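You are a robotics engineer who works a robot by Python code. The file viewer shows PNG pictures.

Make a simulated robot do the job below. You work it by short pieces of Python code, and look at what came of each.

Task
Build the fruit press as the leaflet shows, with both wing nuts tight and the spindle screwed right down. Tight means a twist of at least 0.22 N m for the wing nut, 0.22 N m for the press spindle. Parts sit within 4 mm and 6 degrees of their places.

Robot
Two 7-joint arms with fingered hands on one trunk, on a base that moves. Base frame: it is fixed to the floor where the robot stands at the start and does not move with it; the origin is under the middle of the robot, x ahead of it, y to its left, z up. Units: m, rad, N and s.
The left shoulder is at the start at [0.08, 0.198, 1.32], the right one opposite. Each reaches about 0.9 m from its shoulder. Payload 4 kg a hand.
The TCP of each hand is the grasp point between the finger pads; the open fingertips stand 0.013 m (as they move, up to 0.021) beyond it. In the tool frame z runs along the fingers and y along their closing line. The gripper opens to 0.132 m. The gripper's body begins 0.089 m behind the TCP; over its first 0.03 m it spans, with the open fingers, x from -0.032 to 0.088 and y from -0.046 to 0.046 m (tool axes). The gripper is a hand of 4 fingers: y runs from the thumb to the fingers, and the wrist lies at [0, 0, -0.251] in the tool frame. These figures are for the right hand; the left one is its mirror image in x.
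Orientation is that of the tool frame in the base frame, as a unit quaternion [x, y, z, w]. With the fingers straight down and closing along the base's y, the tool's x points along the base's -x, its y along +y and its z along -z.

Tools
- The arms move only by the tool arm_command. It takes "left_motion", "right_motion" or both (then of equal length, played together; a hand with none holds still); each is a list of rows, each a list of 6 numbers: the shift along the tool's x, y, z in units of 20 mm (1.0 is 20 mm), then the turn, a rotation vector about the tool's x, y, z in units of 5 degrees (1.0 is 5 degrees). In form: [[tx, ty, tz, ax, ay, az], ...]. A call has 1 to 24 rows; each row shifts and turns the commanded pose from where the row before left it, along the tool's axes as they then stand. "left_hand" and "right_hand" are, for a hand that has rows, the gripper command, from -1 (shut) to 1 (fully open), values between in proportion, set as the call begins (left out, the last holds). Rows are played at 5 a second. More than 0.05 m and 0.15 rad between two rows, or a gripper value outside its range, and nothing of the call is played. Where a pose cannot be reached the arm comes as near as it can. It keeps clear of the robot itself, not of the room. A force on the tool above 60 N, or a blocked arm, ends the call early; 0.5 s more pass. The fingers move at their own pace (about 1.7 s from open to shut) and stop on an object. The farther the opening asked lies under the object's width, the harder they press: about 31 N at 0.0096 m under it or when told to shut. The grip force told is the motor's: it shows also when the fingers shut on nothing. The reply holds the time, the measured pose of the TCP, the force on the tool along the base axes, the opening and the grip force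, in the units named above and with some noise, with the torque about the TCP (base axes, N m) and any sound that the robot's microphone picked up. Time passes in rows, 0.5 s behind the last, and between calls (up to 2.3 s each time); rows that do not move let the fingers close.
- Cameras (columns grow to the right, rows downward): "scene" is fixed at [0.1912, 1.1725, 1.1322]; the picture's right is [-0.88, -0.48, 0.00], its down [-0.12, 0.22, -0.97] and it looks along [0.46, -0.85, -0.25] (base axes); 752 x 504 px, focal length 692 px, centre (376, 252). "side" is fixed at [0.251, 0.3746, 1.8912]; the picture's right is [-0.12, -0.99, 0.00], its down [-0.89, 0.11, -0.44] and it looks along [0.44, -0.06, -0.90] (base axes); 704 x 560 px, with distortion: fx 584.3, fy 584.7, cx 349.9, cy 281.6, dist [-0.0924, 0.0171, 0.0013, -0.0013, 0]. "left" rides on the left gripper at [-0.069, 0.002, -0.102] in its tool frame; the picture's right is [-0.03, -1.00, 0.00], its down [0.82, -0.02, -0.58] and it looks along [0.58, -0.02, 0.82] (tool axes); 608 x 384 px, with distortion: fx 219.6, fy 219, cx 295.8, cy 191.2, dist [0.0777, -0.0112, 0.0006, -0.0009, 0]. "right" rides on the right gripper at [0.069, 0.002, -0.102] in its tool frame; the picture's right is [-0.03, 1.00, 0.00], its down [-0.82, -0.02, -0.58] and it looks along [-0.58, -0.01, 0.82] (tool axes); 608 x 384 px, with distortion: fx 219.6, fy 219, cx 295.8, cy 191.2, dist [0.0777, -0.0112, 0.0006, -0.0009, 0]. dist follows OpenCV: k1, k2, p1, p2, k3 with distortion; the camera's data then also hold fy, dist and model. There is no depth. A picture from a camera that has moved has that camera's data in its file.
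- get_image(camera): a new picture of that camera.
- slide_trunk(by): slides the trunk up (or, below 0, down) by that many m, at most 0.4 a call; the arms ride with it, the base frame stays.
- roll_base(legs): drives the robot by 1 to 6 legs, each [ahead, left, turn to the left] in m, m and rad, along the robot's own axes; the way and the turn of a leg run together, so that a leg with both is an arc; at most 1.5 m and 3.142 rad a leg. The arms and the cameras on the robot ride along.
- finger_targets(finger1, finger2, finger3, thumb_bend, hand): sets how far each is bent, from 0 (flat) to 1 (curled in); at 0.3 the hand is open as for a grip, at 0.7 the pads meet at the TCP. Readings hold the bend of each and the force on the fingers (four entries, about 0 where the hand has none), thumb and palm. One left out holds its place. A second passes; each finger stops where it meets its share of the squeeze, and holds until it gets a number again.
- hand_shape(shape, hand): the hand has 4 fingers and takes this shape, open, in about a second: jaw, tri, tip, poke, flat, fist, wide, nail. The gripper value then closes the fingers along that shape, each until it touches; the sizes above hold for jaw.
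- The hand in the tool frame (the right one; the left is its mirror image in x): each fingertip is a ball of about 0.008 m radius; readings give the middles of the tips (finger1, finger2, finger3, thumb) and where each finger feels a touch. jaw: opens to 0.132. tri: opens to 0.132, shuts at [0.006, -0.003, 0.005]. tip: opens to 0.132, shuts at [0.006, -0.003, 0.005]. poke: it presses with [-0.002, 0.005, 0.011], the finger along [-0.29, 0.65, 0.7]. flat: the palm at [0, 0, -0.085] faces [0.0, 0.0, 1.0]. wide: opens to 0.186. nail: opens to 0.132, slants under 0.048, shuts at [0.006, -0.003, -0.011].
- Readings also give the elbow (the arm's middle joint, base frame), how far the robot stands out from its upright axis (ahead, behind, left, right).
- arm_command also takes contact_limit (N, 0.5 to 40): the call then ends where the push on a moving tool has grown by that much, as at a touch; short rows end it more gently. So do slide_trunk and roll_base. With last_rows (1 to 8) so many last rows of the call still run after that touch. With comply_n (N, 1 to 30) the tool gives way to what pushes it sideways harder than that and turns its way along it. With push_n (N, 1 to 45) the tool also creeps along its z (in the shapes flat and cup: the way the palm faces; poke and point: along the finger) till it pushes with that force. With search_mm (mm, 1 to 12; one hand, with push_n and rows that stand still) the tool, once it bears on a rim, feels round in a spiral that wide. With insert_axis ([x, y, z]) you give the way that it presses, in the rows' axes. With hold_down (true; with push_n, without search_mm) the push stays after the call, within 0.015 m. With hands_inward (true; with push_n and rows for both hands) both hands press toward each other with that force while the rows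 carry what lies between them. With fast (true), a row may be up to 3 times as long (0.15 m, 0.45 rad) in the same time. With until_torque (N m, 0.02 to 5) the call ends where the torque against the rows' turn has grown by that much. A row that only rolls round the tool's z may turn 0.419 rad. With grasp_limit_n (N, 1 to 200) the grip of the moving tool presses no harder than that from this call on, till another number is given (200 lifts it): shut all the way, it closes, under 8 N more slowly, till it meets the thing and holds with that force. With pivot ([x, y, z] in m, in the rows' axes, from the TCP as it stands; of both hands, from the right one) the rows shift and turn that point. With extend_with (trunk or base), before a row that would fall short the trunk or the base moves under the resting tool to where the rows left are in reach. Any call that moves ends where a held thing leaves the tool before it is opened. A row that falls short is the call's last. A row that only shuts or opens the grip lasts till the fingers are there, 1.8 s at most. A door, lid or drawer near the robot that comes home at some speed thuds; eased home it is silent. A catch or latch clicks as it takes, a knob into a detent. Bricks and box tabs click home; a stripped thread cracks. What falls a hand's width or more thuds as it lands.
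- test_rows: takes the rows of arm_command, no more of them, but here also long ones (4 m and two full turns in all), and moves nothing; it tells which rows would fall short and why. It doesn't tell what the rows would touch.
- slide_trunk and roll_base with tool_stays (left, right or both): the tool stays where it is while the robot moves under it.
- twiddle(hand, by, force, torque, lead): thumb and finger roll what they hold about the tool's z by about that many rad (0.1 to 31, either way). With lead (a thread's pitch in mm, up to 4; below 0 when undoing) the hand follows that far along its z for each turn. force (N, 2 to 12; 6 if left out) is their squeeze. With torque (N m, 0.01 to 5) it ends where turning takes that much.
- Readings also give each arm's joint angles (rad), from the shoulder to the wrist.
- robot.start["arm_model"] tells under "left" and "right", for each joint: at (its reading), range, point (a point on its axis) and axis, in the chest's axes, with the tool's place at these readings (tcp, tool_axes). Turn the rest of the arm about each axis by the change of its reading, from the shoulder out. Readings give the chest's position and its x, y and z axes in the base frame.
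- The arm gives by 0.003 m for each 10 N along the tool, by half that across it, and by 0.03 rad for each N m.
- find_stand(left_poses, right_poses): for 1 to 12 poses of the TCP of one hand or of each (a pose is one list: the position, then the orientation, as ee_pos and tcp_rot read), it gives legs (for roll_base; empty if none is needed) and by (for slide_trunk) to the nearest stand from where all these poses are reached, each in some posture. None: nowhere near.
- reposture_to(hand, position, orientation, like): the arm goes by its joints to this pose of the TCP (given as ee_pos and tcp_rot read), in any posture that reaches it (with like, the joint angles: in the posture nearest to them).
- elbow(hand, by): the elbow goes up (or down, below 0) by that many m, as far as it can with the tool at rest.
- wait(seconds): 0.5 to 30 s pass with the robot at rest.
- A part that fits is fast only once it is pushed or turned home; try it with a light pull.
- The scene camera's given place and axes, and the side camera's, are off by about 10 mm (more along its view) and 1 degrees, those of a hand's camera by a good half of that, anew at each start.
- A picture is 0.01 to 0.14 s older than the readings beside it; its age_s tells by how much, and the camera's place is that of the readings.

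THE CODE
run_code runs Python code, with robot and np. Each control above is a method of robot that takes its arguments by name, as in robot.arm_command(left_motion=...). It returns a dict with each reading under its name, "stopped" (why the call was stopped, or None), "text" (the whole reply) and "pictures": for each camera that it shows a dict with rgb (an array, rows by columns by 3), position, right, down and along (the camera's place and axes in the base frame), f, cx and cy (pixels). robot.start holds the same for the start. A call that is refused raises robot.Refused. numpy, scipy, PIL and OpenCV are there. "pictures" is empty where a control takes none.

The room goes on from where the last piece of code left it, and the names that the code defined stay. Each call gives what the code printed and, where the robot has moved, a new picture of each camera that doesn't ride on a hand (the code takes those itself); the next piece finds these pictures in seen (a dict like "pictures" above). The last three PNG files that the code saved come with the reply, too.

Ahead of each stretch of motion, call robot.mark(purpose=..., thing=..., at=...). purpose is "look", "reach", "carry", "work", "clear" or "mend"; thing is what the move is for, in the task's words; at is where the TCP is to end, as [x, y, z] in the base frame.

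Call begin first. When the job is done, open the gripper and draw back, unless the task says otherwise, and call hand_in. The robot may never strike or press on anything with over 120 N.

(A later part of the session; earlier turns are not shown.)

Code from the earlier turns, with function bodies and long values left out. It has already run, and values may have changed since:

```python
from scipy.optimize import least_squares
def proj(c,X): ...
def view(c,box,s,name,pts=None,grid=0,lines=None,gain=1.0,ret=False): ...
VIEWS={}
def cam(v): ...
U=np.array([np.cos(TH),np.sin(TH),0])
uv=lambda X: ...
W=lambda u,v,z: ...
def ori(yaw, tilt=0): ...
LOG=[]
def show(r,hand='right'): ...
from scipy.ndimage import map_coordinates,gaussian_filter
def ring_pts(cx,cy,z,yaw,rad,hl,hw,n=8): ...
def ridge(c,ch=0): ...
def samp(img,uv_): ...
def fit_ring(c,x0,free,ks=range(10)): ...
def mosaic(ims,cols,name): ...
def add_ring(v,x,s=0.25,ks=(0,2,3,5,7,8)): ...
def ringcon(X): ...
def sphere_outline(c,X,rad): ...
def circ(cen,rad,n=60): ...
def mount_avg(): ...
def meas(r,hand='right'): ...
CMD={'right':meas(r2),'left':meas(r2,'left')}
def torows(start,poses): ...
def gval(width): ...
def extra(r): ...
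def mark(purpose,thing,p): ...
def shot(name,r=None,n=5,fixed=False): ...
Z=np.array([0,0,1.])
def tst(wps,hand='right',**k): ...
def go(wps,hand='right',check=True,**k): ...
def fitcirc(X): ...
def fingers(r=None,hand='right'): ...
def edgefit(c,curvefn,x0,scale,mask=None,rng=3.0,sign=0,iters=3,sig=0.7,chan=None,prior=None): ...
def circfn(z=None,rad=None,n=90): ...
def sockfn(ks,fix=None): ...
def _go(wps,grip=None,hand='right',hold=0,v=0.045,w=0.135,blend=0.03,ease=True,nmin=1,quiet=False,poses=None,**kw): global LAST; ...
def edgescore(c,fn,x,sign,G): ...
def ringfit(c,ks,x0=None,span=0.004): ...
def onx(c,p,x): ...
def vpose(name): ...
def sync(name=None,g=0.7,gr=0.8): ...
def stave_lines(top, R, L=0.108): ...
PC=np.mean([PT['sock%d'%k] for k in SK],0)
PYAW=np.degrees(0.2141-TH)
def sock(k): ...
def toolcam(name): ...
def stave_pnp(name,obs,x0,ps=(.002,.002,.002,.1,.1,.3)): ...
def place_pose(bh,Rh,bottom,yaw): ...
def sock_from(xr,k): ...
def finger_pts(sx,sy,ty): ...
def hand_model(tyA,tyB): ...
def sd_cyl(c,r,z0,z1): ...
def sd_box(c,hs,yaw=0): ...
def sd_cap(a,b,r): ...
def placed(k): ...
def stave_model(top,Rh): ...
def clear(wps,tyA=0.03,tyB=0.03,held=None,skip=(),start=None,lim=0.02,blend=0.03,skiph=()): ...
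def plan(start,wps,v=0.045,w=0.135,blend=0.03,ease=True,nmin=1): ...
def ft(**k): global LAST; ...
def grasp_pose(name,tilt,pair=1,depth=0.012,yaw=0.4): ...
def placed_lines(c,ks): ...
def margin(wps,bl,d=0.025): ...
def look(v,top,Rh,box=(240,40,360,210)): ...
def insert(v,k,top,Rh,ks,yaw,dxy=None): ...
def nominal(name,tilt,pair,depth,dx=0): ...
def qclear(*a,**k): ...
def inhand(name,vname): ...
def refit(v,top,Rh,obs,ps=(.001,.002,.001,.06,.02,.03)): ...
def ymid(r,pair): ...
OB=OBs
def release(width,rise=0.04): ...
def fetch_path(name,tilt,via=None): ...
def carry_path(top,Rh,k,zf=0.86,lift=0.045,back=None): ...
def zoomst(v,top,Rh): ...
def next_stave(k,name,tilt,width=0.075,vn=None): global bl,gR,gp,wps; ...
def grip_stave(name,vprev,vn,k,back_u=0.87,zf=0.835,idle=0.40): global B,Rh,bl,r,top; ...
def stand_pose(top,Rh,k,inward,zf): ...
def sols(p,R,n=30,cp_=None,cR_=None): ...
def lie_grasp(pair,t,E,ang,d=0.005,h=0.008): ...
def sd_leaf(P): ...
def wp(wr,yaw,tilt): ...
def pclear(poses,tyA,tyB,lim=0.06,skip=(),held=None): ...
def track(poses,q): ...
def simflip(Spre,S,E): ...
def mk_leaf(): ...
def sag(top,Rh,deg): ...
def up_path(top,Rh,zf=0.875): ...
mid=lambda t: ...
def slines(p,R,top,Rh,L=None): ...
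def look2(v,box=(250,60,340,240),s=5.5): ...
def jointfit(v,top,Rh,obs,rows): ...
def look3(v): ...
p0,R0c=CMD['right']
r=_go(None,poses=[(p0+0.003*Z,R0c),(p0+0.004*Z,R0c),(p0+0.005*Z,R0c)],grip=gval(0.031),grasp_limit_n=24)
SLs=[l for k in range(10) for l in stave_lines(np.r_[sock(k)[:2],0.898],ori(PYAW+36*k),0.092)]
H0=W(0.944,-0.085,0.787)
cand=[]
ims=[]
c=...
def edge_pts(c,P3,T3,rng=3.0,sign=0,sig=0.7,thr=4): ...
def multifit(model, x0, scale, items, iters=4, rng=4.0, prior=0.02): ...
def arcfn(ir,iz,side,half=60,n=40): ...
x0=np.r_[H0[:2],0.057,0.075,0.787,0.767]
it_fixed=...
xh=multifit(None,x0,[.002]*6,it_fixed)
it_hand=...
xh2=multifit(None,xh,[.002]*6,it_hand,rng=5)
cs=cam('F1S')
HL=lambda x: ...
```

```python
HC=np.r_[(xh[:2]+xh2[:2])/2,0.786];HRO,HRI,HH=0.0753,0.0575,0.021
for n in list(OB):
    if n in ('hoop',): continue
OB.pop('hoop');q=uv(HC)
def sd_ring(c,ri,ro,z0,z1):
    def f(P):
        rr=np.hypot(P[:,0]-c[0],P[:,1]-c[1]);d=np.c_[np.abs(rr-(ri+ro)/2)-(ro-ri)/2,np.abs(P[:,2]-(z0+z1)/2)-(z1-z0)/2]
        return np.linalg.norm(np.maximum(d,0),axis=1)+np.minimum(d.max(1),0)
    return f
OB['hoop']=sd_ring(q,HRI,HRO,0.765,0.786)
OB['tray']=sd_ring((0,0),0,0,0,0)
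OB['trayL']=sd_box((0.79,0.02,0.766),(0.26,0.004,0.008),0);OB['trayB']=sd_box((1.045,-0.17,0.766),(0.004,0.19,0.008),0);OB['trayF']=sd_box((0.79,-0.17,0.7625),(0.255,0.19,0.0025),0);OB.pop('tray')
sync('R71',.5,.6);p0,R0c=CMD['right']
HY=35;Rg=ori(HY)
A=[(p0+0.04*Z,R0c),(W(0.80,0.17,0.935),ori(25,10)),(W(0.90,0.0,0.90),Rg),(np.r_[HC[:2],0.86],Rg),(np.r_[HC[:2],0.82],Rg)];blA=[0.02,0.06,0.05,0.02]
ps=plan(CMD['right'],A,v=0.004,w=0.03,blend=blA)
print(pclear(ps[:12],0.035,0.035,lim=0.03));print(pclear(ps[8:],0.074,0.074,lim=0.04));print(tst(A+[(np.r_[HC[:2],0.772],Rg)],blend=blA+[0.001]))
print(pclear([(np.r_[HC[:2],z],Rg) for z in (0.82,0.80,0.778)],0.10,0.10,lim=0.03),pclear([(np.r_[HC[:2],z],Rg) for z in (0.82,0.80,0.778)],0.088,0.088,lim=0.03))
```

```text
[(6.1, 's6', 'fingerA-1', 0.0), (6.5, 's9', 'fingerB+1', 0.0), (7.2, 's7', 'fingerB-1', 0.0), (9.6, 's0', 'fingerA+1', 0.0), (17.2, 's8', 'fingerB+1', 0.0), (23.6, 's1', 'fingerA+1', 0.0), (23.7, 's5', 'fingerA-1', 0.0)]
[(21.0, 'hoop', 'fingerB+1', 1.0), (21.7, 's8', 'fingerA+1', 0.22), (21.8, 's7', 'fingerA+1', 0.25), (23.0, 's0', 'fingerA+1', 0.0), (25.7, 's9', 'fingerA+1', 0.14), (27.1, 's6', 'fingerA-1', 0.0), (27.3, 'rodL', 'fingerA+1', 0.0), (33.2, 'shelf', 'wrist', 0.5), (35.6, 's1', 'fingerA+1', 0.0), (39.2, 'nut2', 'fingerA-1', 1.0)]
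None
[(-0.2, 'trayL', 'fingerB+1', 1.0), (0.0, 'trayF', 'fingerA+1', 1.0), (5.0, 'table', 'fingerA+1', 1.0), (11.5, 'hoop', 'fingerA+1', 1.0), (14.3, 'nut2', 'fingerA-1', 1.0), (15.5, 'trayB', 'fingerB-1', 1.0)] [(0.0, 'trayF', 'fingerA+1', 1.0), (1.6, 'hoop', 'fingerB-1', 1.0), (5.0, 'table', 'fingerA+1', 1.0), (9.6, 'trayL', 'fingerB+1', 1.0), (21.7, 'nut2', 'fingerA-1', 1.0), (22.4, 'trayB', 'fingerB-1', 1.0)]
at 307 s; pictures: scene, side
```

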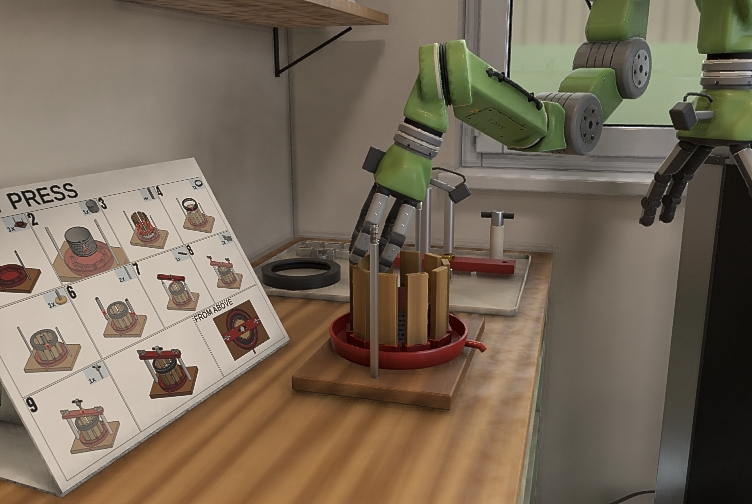

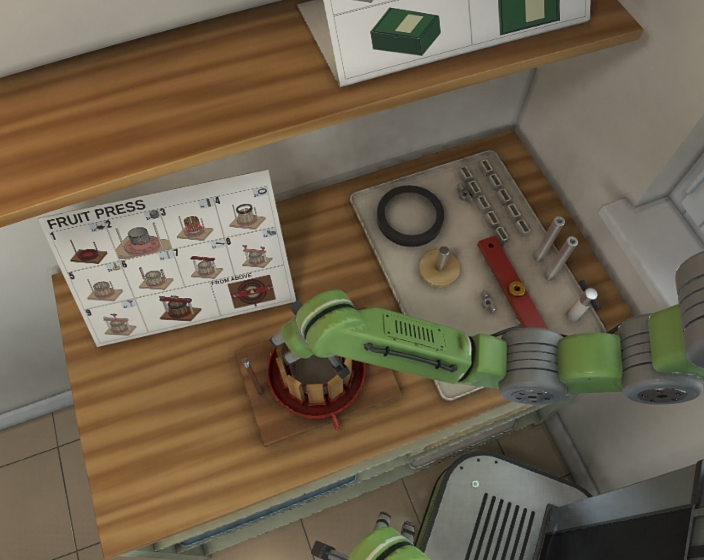

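```python
HY=50;Rg=ori(HY)
r=go([(p0+0.035*Z,R0c)],v=0.03,quiet=True)
A=[(W(0.80,0.17,0.935),ori(30,10)),(W(0.90,0.0,0.90),Rg),(np.r_[HC[:2],0.86],Rg),(np.r_[HC[:2],0.82],Rg)];blA=[0.06,0.05,0.02]
cl=pclear(plan(CMD['right'],A,v=0.004,w=0.03,blend=blA),0.074,0.074,lim=0.04);print(cl);assert cl[0][0]>12
mark('reach','hoop',np.r_[HC[:2],0.776])
r=go(A,blend=blA,grip=1)
r=robot.hand_shape(shape='wide',hand='right');LAST=r;LOG.append(r);show(r);fingers()
shot('R72',fixed=True);c=cam('R72')
view(c,(0,0,608,384),2.6,'a.png',lines=[proj(c,l) for l in HL(xh)],gain=1.4)
cD=cam('R72D');view(cD,(265,305,365,415),9,'b.png',lines=[proj(cD,l) for k in range(10) for l in stave_lines(np.r_[sock(k)[:2],0.898],ori(PYAW+36*k),0.0)]+[proj(cD,circ(np.r_[PC[:2],0.898],0.070))],gain=1.2)
```

```text
[(19.8, 's7', 'fingerA+1', 0.24), (20.7, 's8', 'fingerA+1', 0.22), (21.0, 'hoop', 'fingerB-1', 1.0), (23.8, 's9', 'fingerA+1', 0.11), (24.5, 's0', 'fingerA+1', 0.05), (26.8, 'rodL', 'fingerA+1', 0.0), (30.1, 's6', 'fingerA-1', 0.0), (32.9, 'shelf', 'wrist', 0.5), (37.9, 's1', 'fingerA+1', 0.0)]
t 312.5 stop None uvz [ 0.9435 -0.0826  0.8176] F [-0.4, -0.5, 0.3] T [-0.02, -0.01, -0.02] w 0.1318 g 0.0 q [0.637, 0.562, 0.353, 0.67, 0.625, -1.927, -1.632]
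  err mm [-1.9  1.4 -2.4] deg [ 0.04 -0.11 -0.02] {"right joints allow a turn about the tool's z of": [4.712, -1.396]}
t 313.4 stop None uvz [ 0.9438 -0.0828  0.8176] F [0.4, 0.1, 0.3] T [-0.02, 0.01, 0.05] w 0.1859 g 0.1 q [0.637, 0.564, 0.351, 0.668, 0.625, -1.925, -1.634]
  bend [0.02, 0.02, 0.02, 0.0] forces [0.0, 0.0, 0.0, 0.0, 0.1, 0.0] tips [[0.018, 0.1014, -0.0119], [-0.0178, 0.102, -0.0127], [-0.0182, -0.1028, -0.0128], [0.0181, -0.1008, -0.0136]] touch None
at 313 s; pictures: scene, side, a.png, b.png
```

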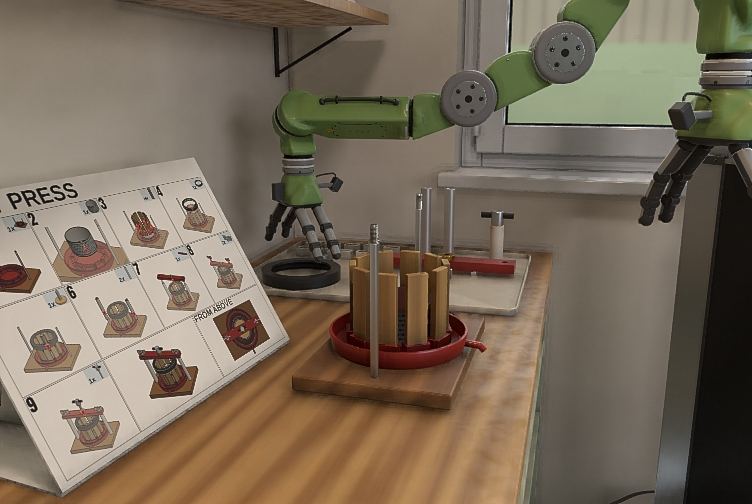

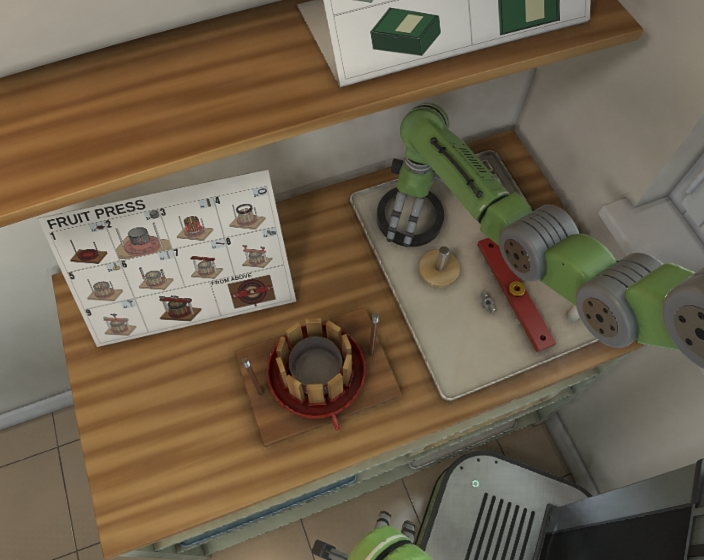

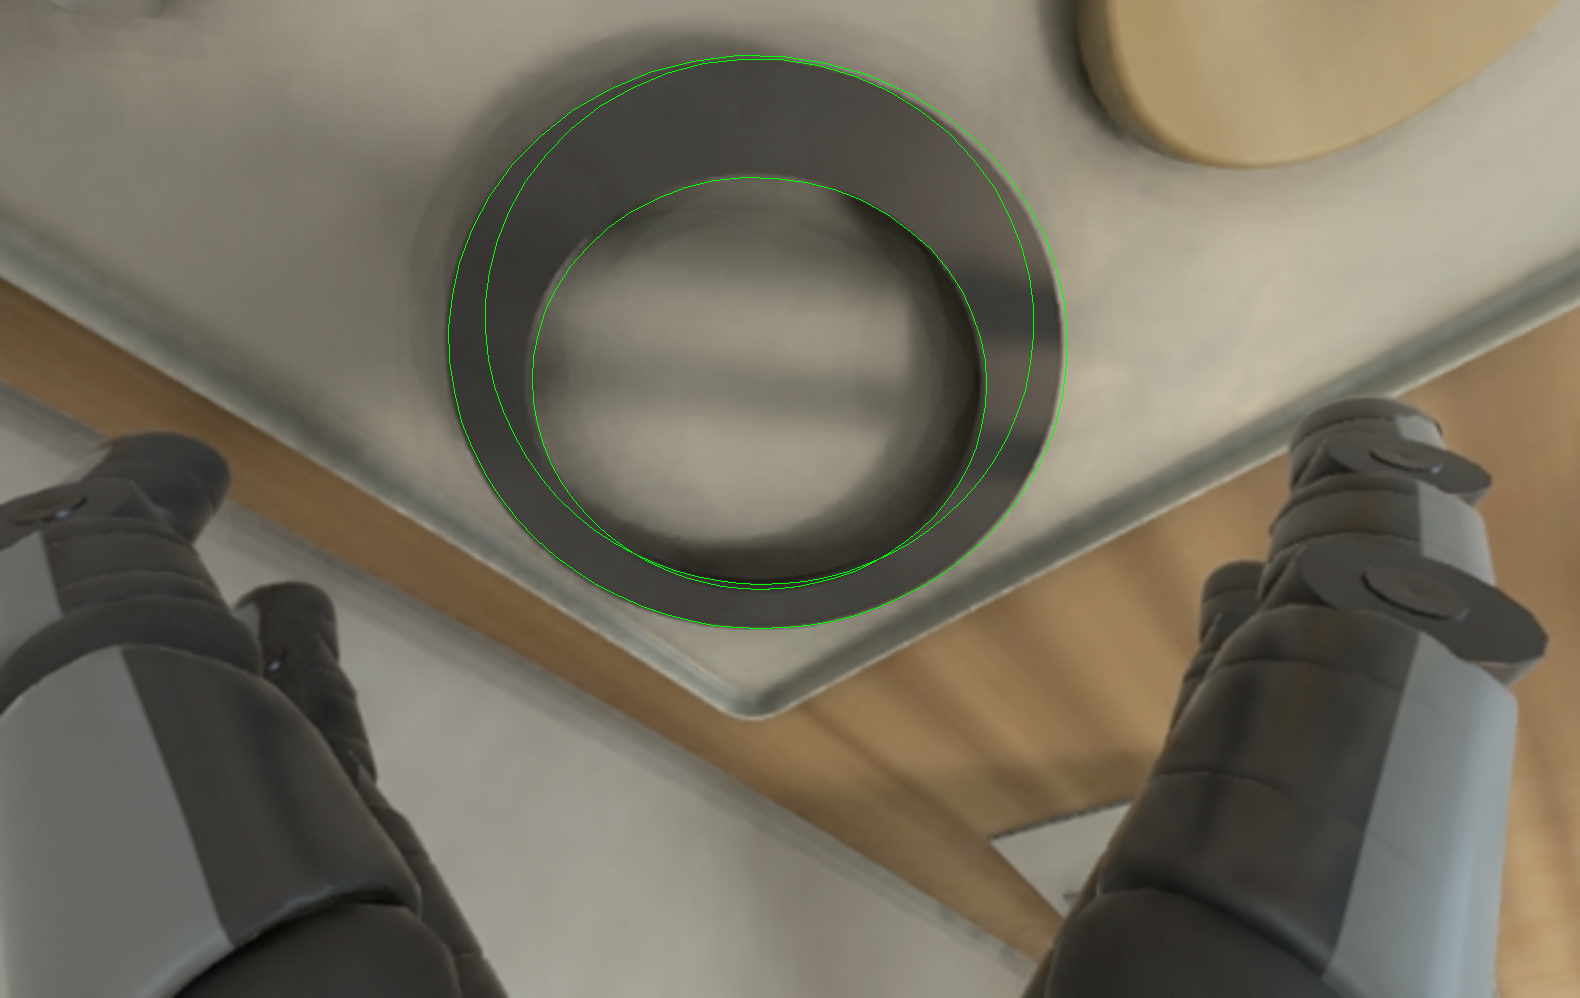

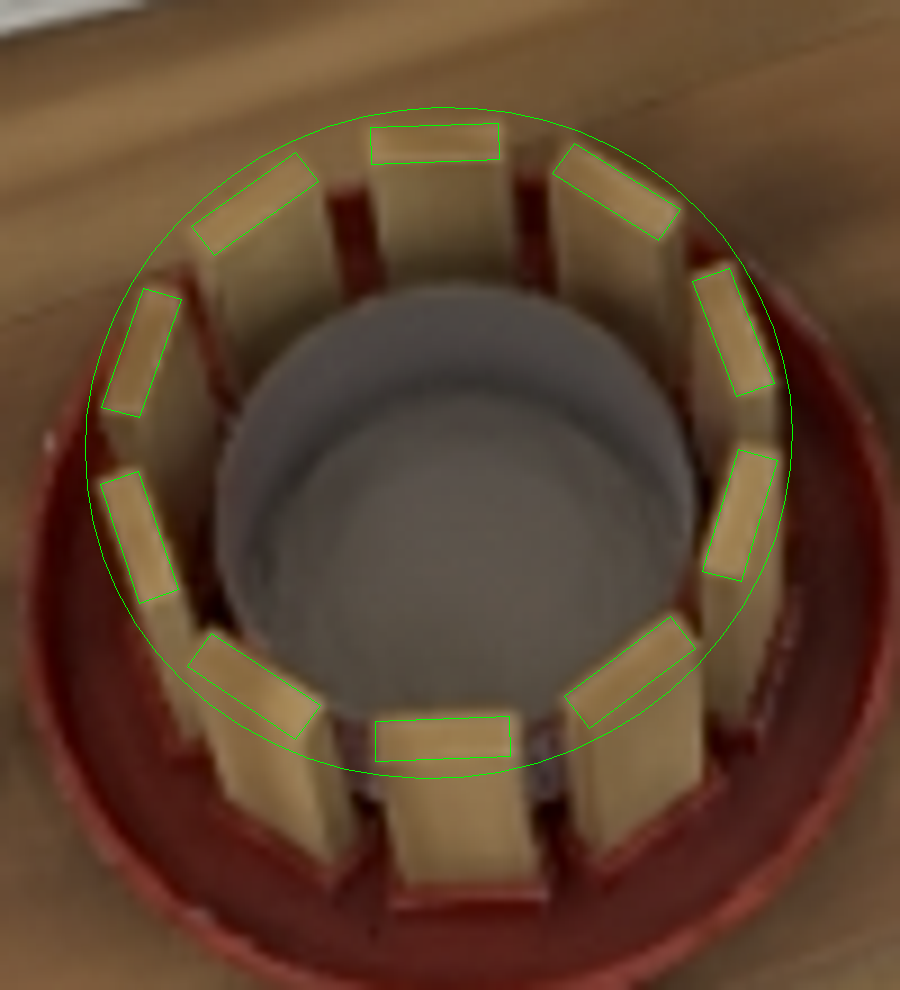

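```python
xl=multifit(None,xh,[.002,.002,1e-5,1e-5,1e-5,1e-5],[('R72',arcfn(3,4,'near',180,90),1),('R72',arcfn(2,4,'near',50),1)]);print(uv(np.r_[xl[:2],0]).round(4))
gw=lambda w_:2*w_/0.186-1
sync('R72',.7,.7)
HC=np.r_[0.5*(HC[:2]+xl[:2]),0.786]
r=go([(np.r_[HC[:2],0.80],Rg),(np.r_[HC[:2],0.779],Rg)],v=0.012,blend=0.005,grip=gw(0.166),contact_limit=4);fingers()
shot('R73',fixed=True);c=cam('R73')
view(c,(0,0,608,384),2.6,'a.png',lines=[proj(c,l) for l in HL(xl)],gain=1.4)
view(cam('R73S'),(240,200,360,310),8,'b.png',gain=1.8,grid=10)
```

```text
[('R72', 89, 0.19), ('R72', 31, 0.2)]
[ 0.9461 -0.0845  0.    ]
t 315.4 stop None uvz [ 0.9475 -0.0843  0.7788] F [-0.6, 0.3, -0.2] T [0.0, 0.01, -0.02] w 0.1657 g 0.1 q [0.641, 0.658, 0.209, 0.583, 0.538, -1.742, -1.723]
  err mm [ 1.8 -0.  -0.2] deg [ 0.    0.   -0.02] {"right joints allow a turn about the tool's z of": [4.712, -1.222]}
  bend [0.14, 0.14, 0.15, 0.05] forces [0.0, 0.0, 0.0, 0.1, 0.0, 0.0] tips [[0.0183, 0.0912, -0.0058], [-0.0179, 0.0911, -0.007], [-0.0186, -0.0903, -0.0059], [0.0174, -0.0905, -0.0055]] touch None
at 315 s; pictures: scene, side, a.png, b.png
```

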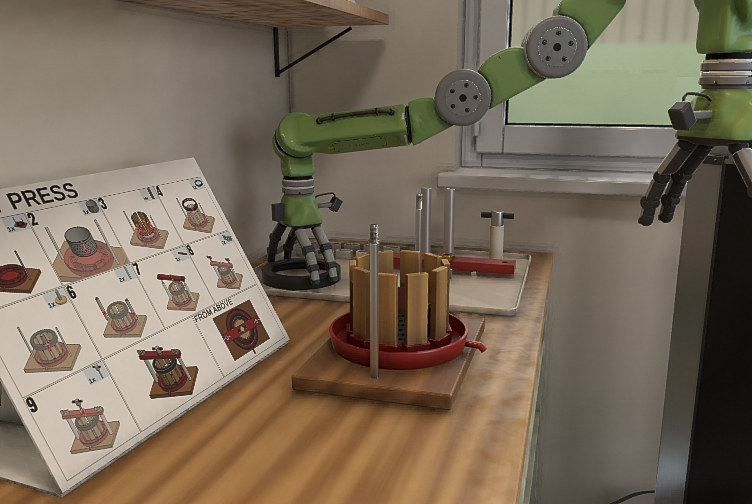

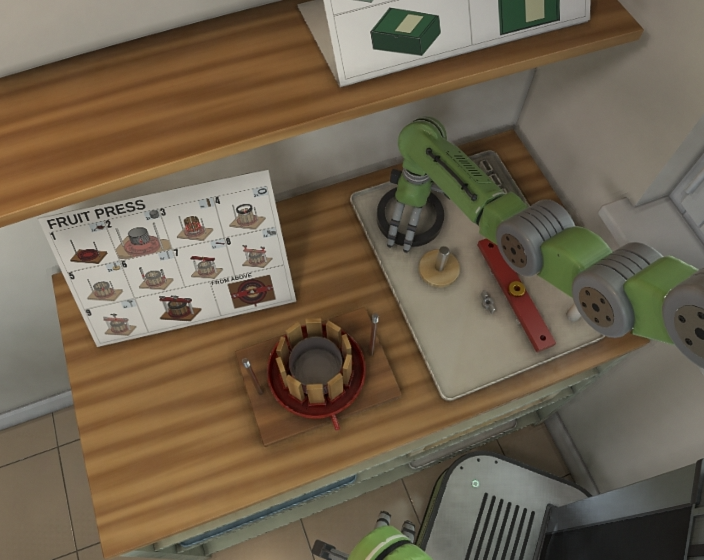

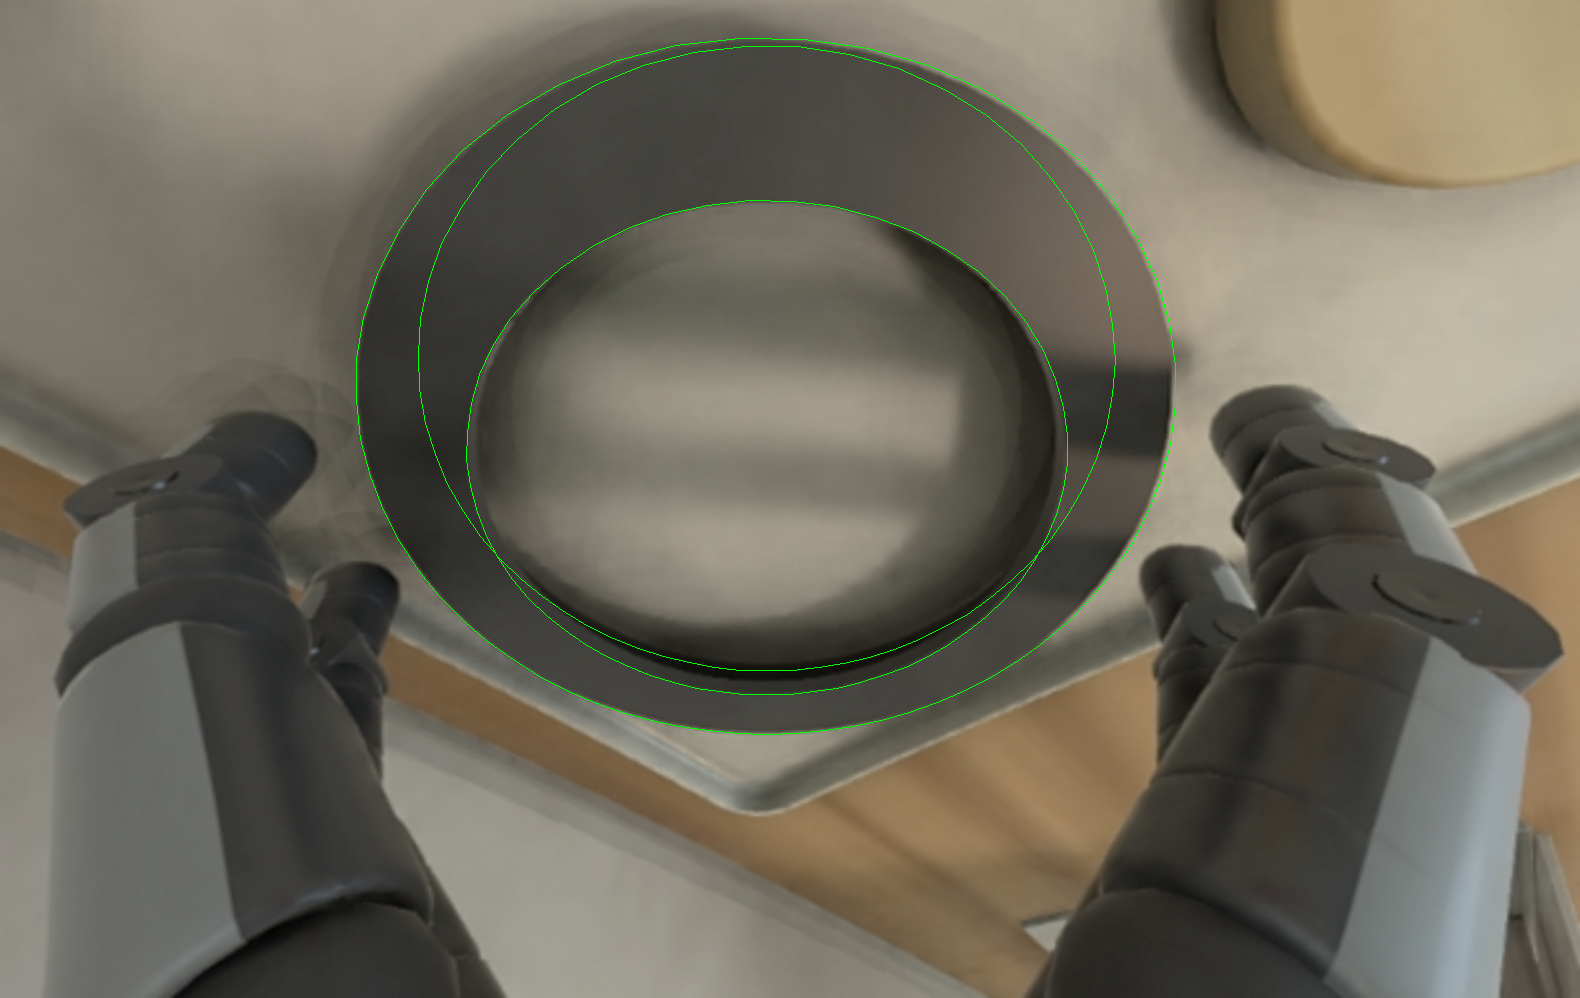

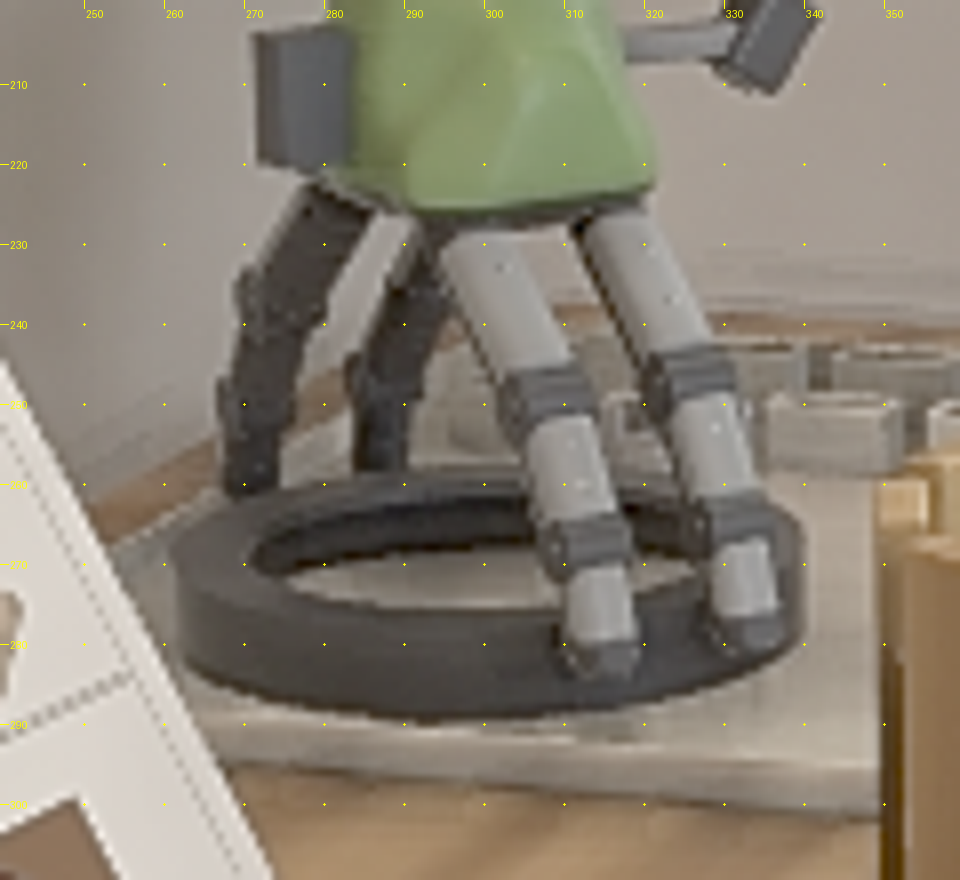

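```python
p0,R0c=CMD['right']
r=go([(p0-0.0025*Z-0.001*U,R0c)],quiet=True)
r=go([],hold=1,grip=-1,grasp_limit_n=20);fingers()
mark('carry','hoop',np.r_[PC[:2],0.895])
p0,R0c=CMD['right']
r=go([(p0+0.025*Z,R0c)],v=0.012,hold=2);fingers()
shot('R74',fixed=True);c=cam('R74');p,R=vpose('R74')
view(cam('R74S'),(240,190,360,300),8,'b.png',gain=1.8,grid=10)
view(c,(0,0,608,384),2.6,'a.png',gain=1.4)
```

```text
t 317.2 stop None uvz [ 0.9461 -0.0838  0.7773] F [-0.1, -0.3, 2.8] T [0.0, 0.04, 0.09] w 0.1502 g 20.1 q [0.639, 0.654, 0.206, 0.585, 0.532, -1.733, -1.728]
  err mm [1.3 0.4 0.8] deg [ 0.04 -0.11 -0.02] {'right_mean force': [-0.1, -0.04, 0.46], "right joints allow a turn about the tool's z of": [4.712, -1.222]}
  bend [0.25, 0.24, 0.24, 0.2] forces [13.2, 12.9, 13.3, 0.0, 12.7, 0.1] tips [[0.0183, 0.0795, 0.0012], [-0.0186, 0.0814, 0.0011], [-0.0186, -0.082, 0.0011], [0.0197, -0.0807, 0.0008]] touch [[0.0166, 0.074, -0.0102], [-0.0184, 0.074, -0.0108], [-0.017, -0.0742, -0.0096], [0.0176, -0.0749, -0.0091]]
t 318.8 stop None uvz [ 0.946  -0.0839  0.8014] F [0.3, 0.2, -3.3] T [-0.01, 0.03, 0.01] w 0.1479 g 20.0 q [0.639, 0.593, 0.302, 0.635, 0.586, -1.85, -1.672]
  err mm [ 1.2  0.4 -0.1] deg [ 0.04 -0.11 -0.02] {'right_mean force': [-0.43, -0.22, -2.86], "right joints allow a turn about the tool's z of": [4.712, -1.222]}
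  bend [0.26, 0.25, 0.25, 0.17] forces [21.1, 22.0, 21.7, 0.0, 20.9, 0.1] tips [[0.0174, 0.0788, 0.0008], [-0.0182, 0.0795, 0.0013], [-0.0177, -0.0801, 0.001], [0.019, -0.0799, 0.001]] touch [[0.0181, 0.0727, -0.0091], [-0.0186, 0.0737, -0.0084], [-0.0179, -0.0744, -0.0097], [0.018, -0.0739, -0.0094]]
at 319 s; pictures: scene, side, b.png, a.png
```

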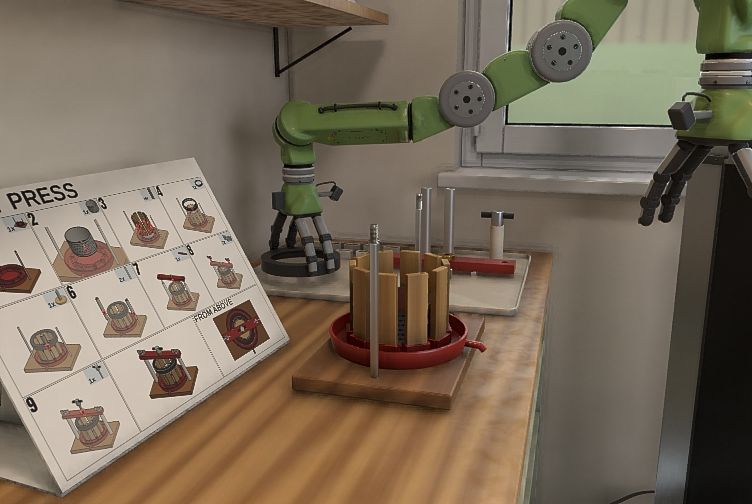

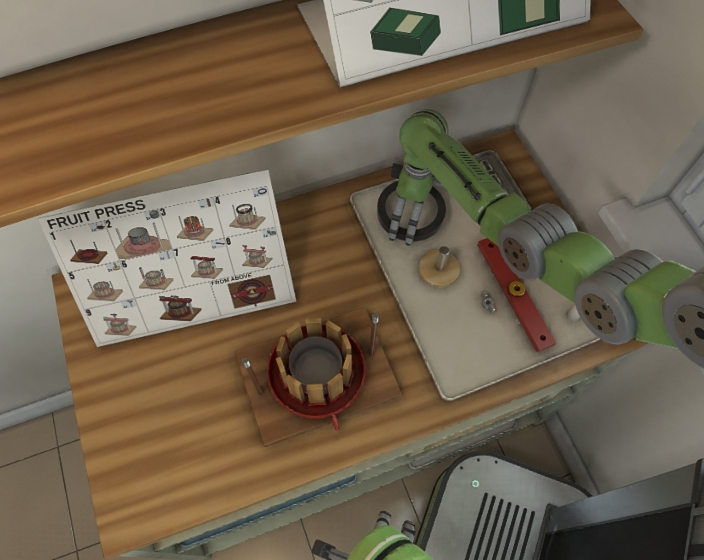

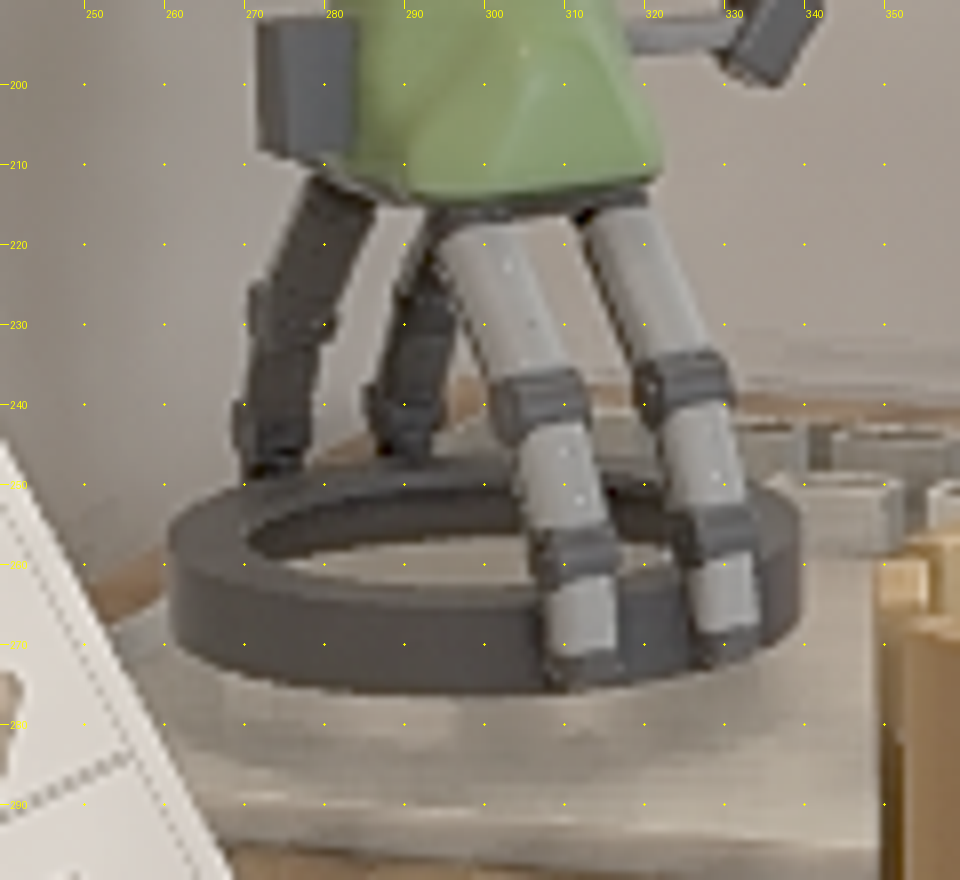

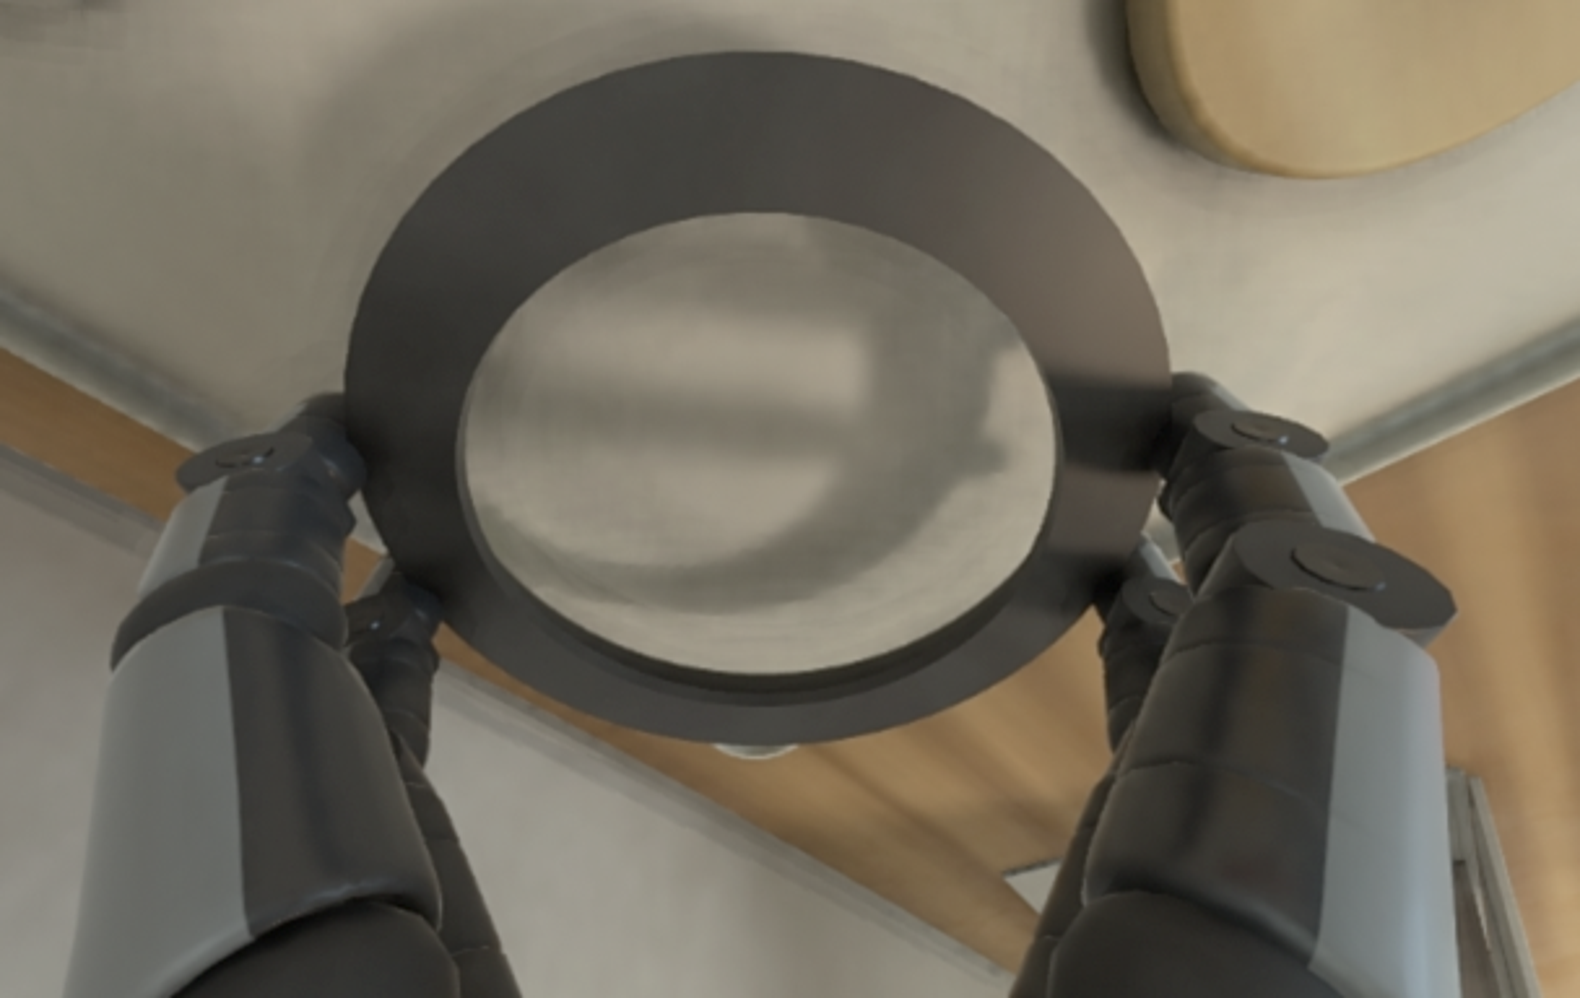

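```python
OB.pop('hoop',None)
hoopm=[[0.07*np.cos(a),0.07*np.sin(a),z,0.0055] for a in np.linspace(0,2*np.pi,48,endpoint=False) for z in (-0.004,0.007)]
sync('R74',.5,.6);p0,R0c=CMD['right']
B=[(np.r_[p0[:2],0.87],Rg),(W(0.885,0.06,0.915),Rg),(W(0.80,0.19,0.928),Rg),(np.r_[PC[:2],0.932],Rg),(np.r_[PC[:2],0.918],Rg)];bl=[0.04,0.06,0.06,0.007]
cl=pclear(plan(CMD['right'],B,v=0.004,blend=bl),0.08,0.08,lim=0.04,held=hoopm);print(cl,tst(B,blend=bl))
assert all(x[0]>(20 if x[1]=='shelf' else 7) for x in cl)
r=go(B,blend=bl,v=0.035,hold=2);fingers()
shot('R75',fixed=True);c=cam('R75');p,R=vpose('R75')
TOPS=[l for k in range(10) for l in stave_lines(np.r_[sock(k)[:2],0.898],ori(PYAW+36*k),0.0)]
view(c,(100,0,500,310),4,'a.png',gain=1.4,lines=[proj(c,l) for l in TOPS])
view(cam('R75S'),(325,215,475,315),8,'b.png',gain=1.6,grid=10)
```

```text
[(7.7, 's3', 'held', 1.0), (7.7, 's4', 'held', 1.0), (7.7, 's8', 'held', 1.0), (7.7, 's9', 'held', 1.0), (7.8, 's0', 'held', 1.0), (7.8, 's2', 'held', 1.0), (7.8, 's5', 'held', 1.0), (7.8, 's7', 'held', 1.0), (7.9, 's1', 'held', 1.0), (7.9, 's6', 'held', 1.0), (25.1, 'trayB', 'fingerB-1', 0.0), (25.1, 'trayF', 'fingerA+1', 0.0), (25.4, 'shelf', 'wrist', 0.55), (28.8, 'rodR', 'held', 0.89), (30.1, 'table', 'fingerA+1', 0.0), (31.6, 'plate', 'held', 0.0), (31.7, 'trayL', 'held', 0.0), (34.2, 'rodL', 'held', 0.98), (38.2, 'leaflet', 'held', 0.62), (38.4, 'nut2', 'held', 0.0)] None
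t 324.2 stop None uvz [0.6711 0.2334 0.9179] F [0.1, -1.2, -3.4] T [0.0, -0.02, 0.04] w 0.1478 g 20.3 q [-0.176, 0.138, 1.056, 0.646, 0.855, -2.323, -0.586]
  err mm [-1.3 -1.2 -0.1] deg [ 0.04 -0.11 -0.02] {'right_mean force': [0.24, -0.12, -3.16], "right joints allow a turn about the tool's z of": [3.665, -2.793]}
  bend [0.26, 0.25, 0.25, 0.18] forces [20.8, 21.1, 23.3, 0.0, 18.6, 0.0] tips [[0.0181, 0.0788, 0.0015], [-0.0182, 0.0795, 0.0013], [-0.0177, -0.0801, 0.001], [0.0193, -0.0822, 0.0008]] touch [[0.0169, 0.0722, -0.0086], [-0.0182, 0.0744, -0.0085], [-0.0173, -0.0743, -0.0095], [0.0172, -0.0746, -0.0087]]
at 324 s; pictures: scene, side, a.png, b.png
```

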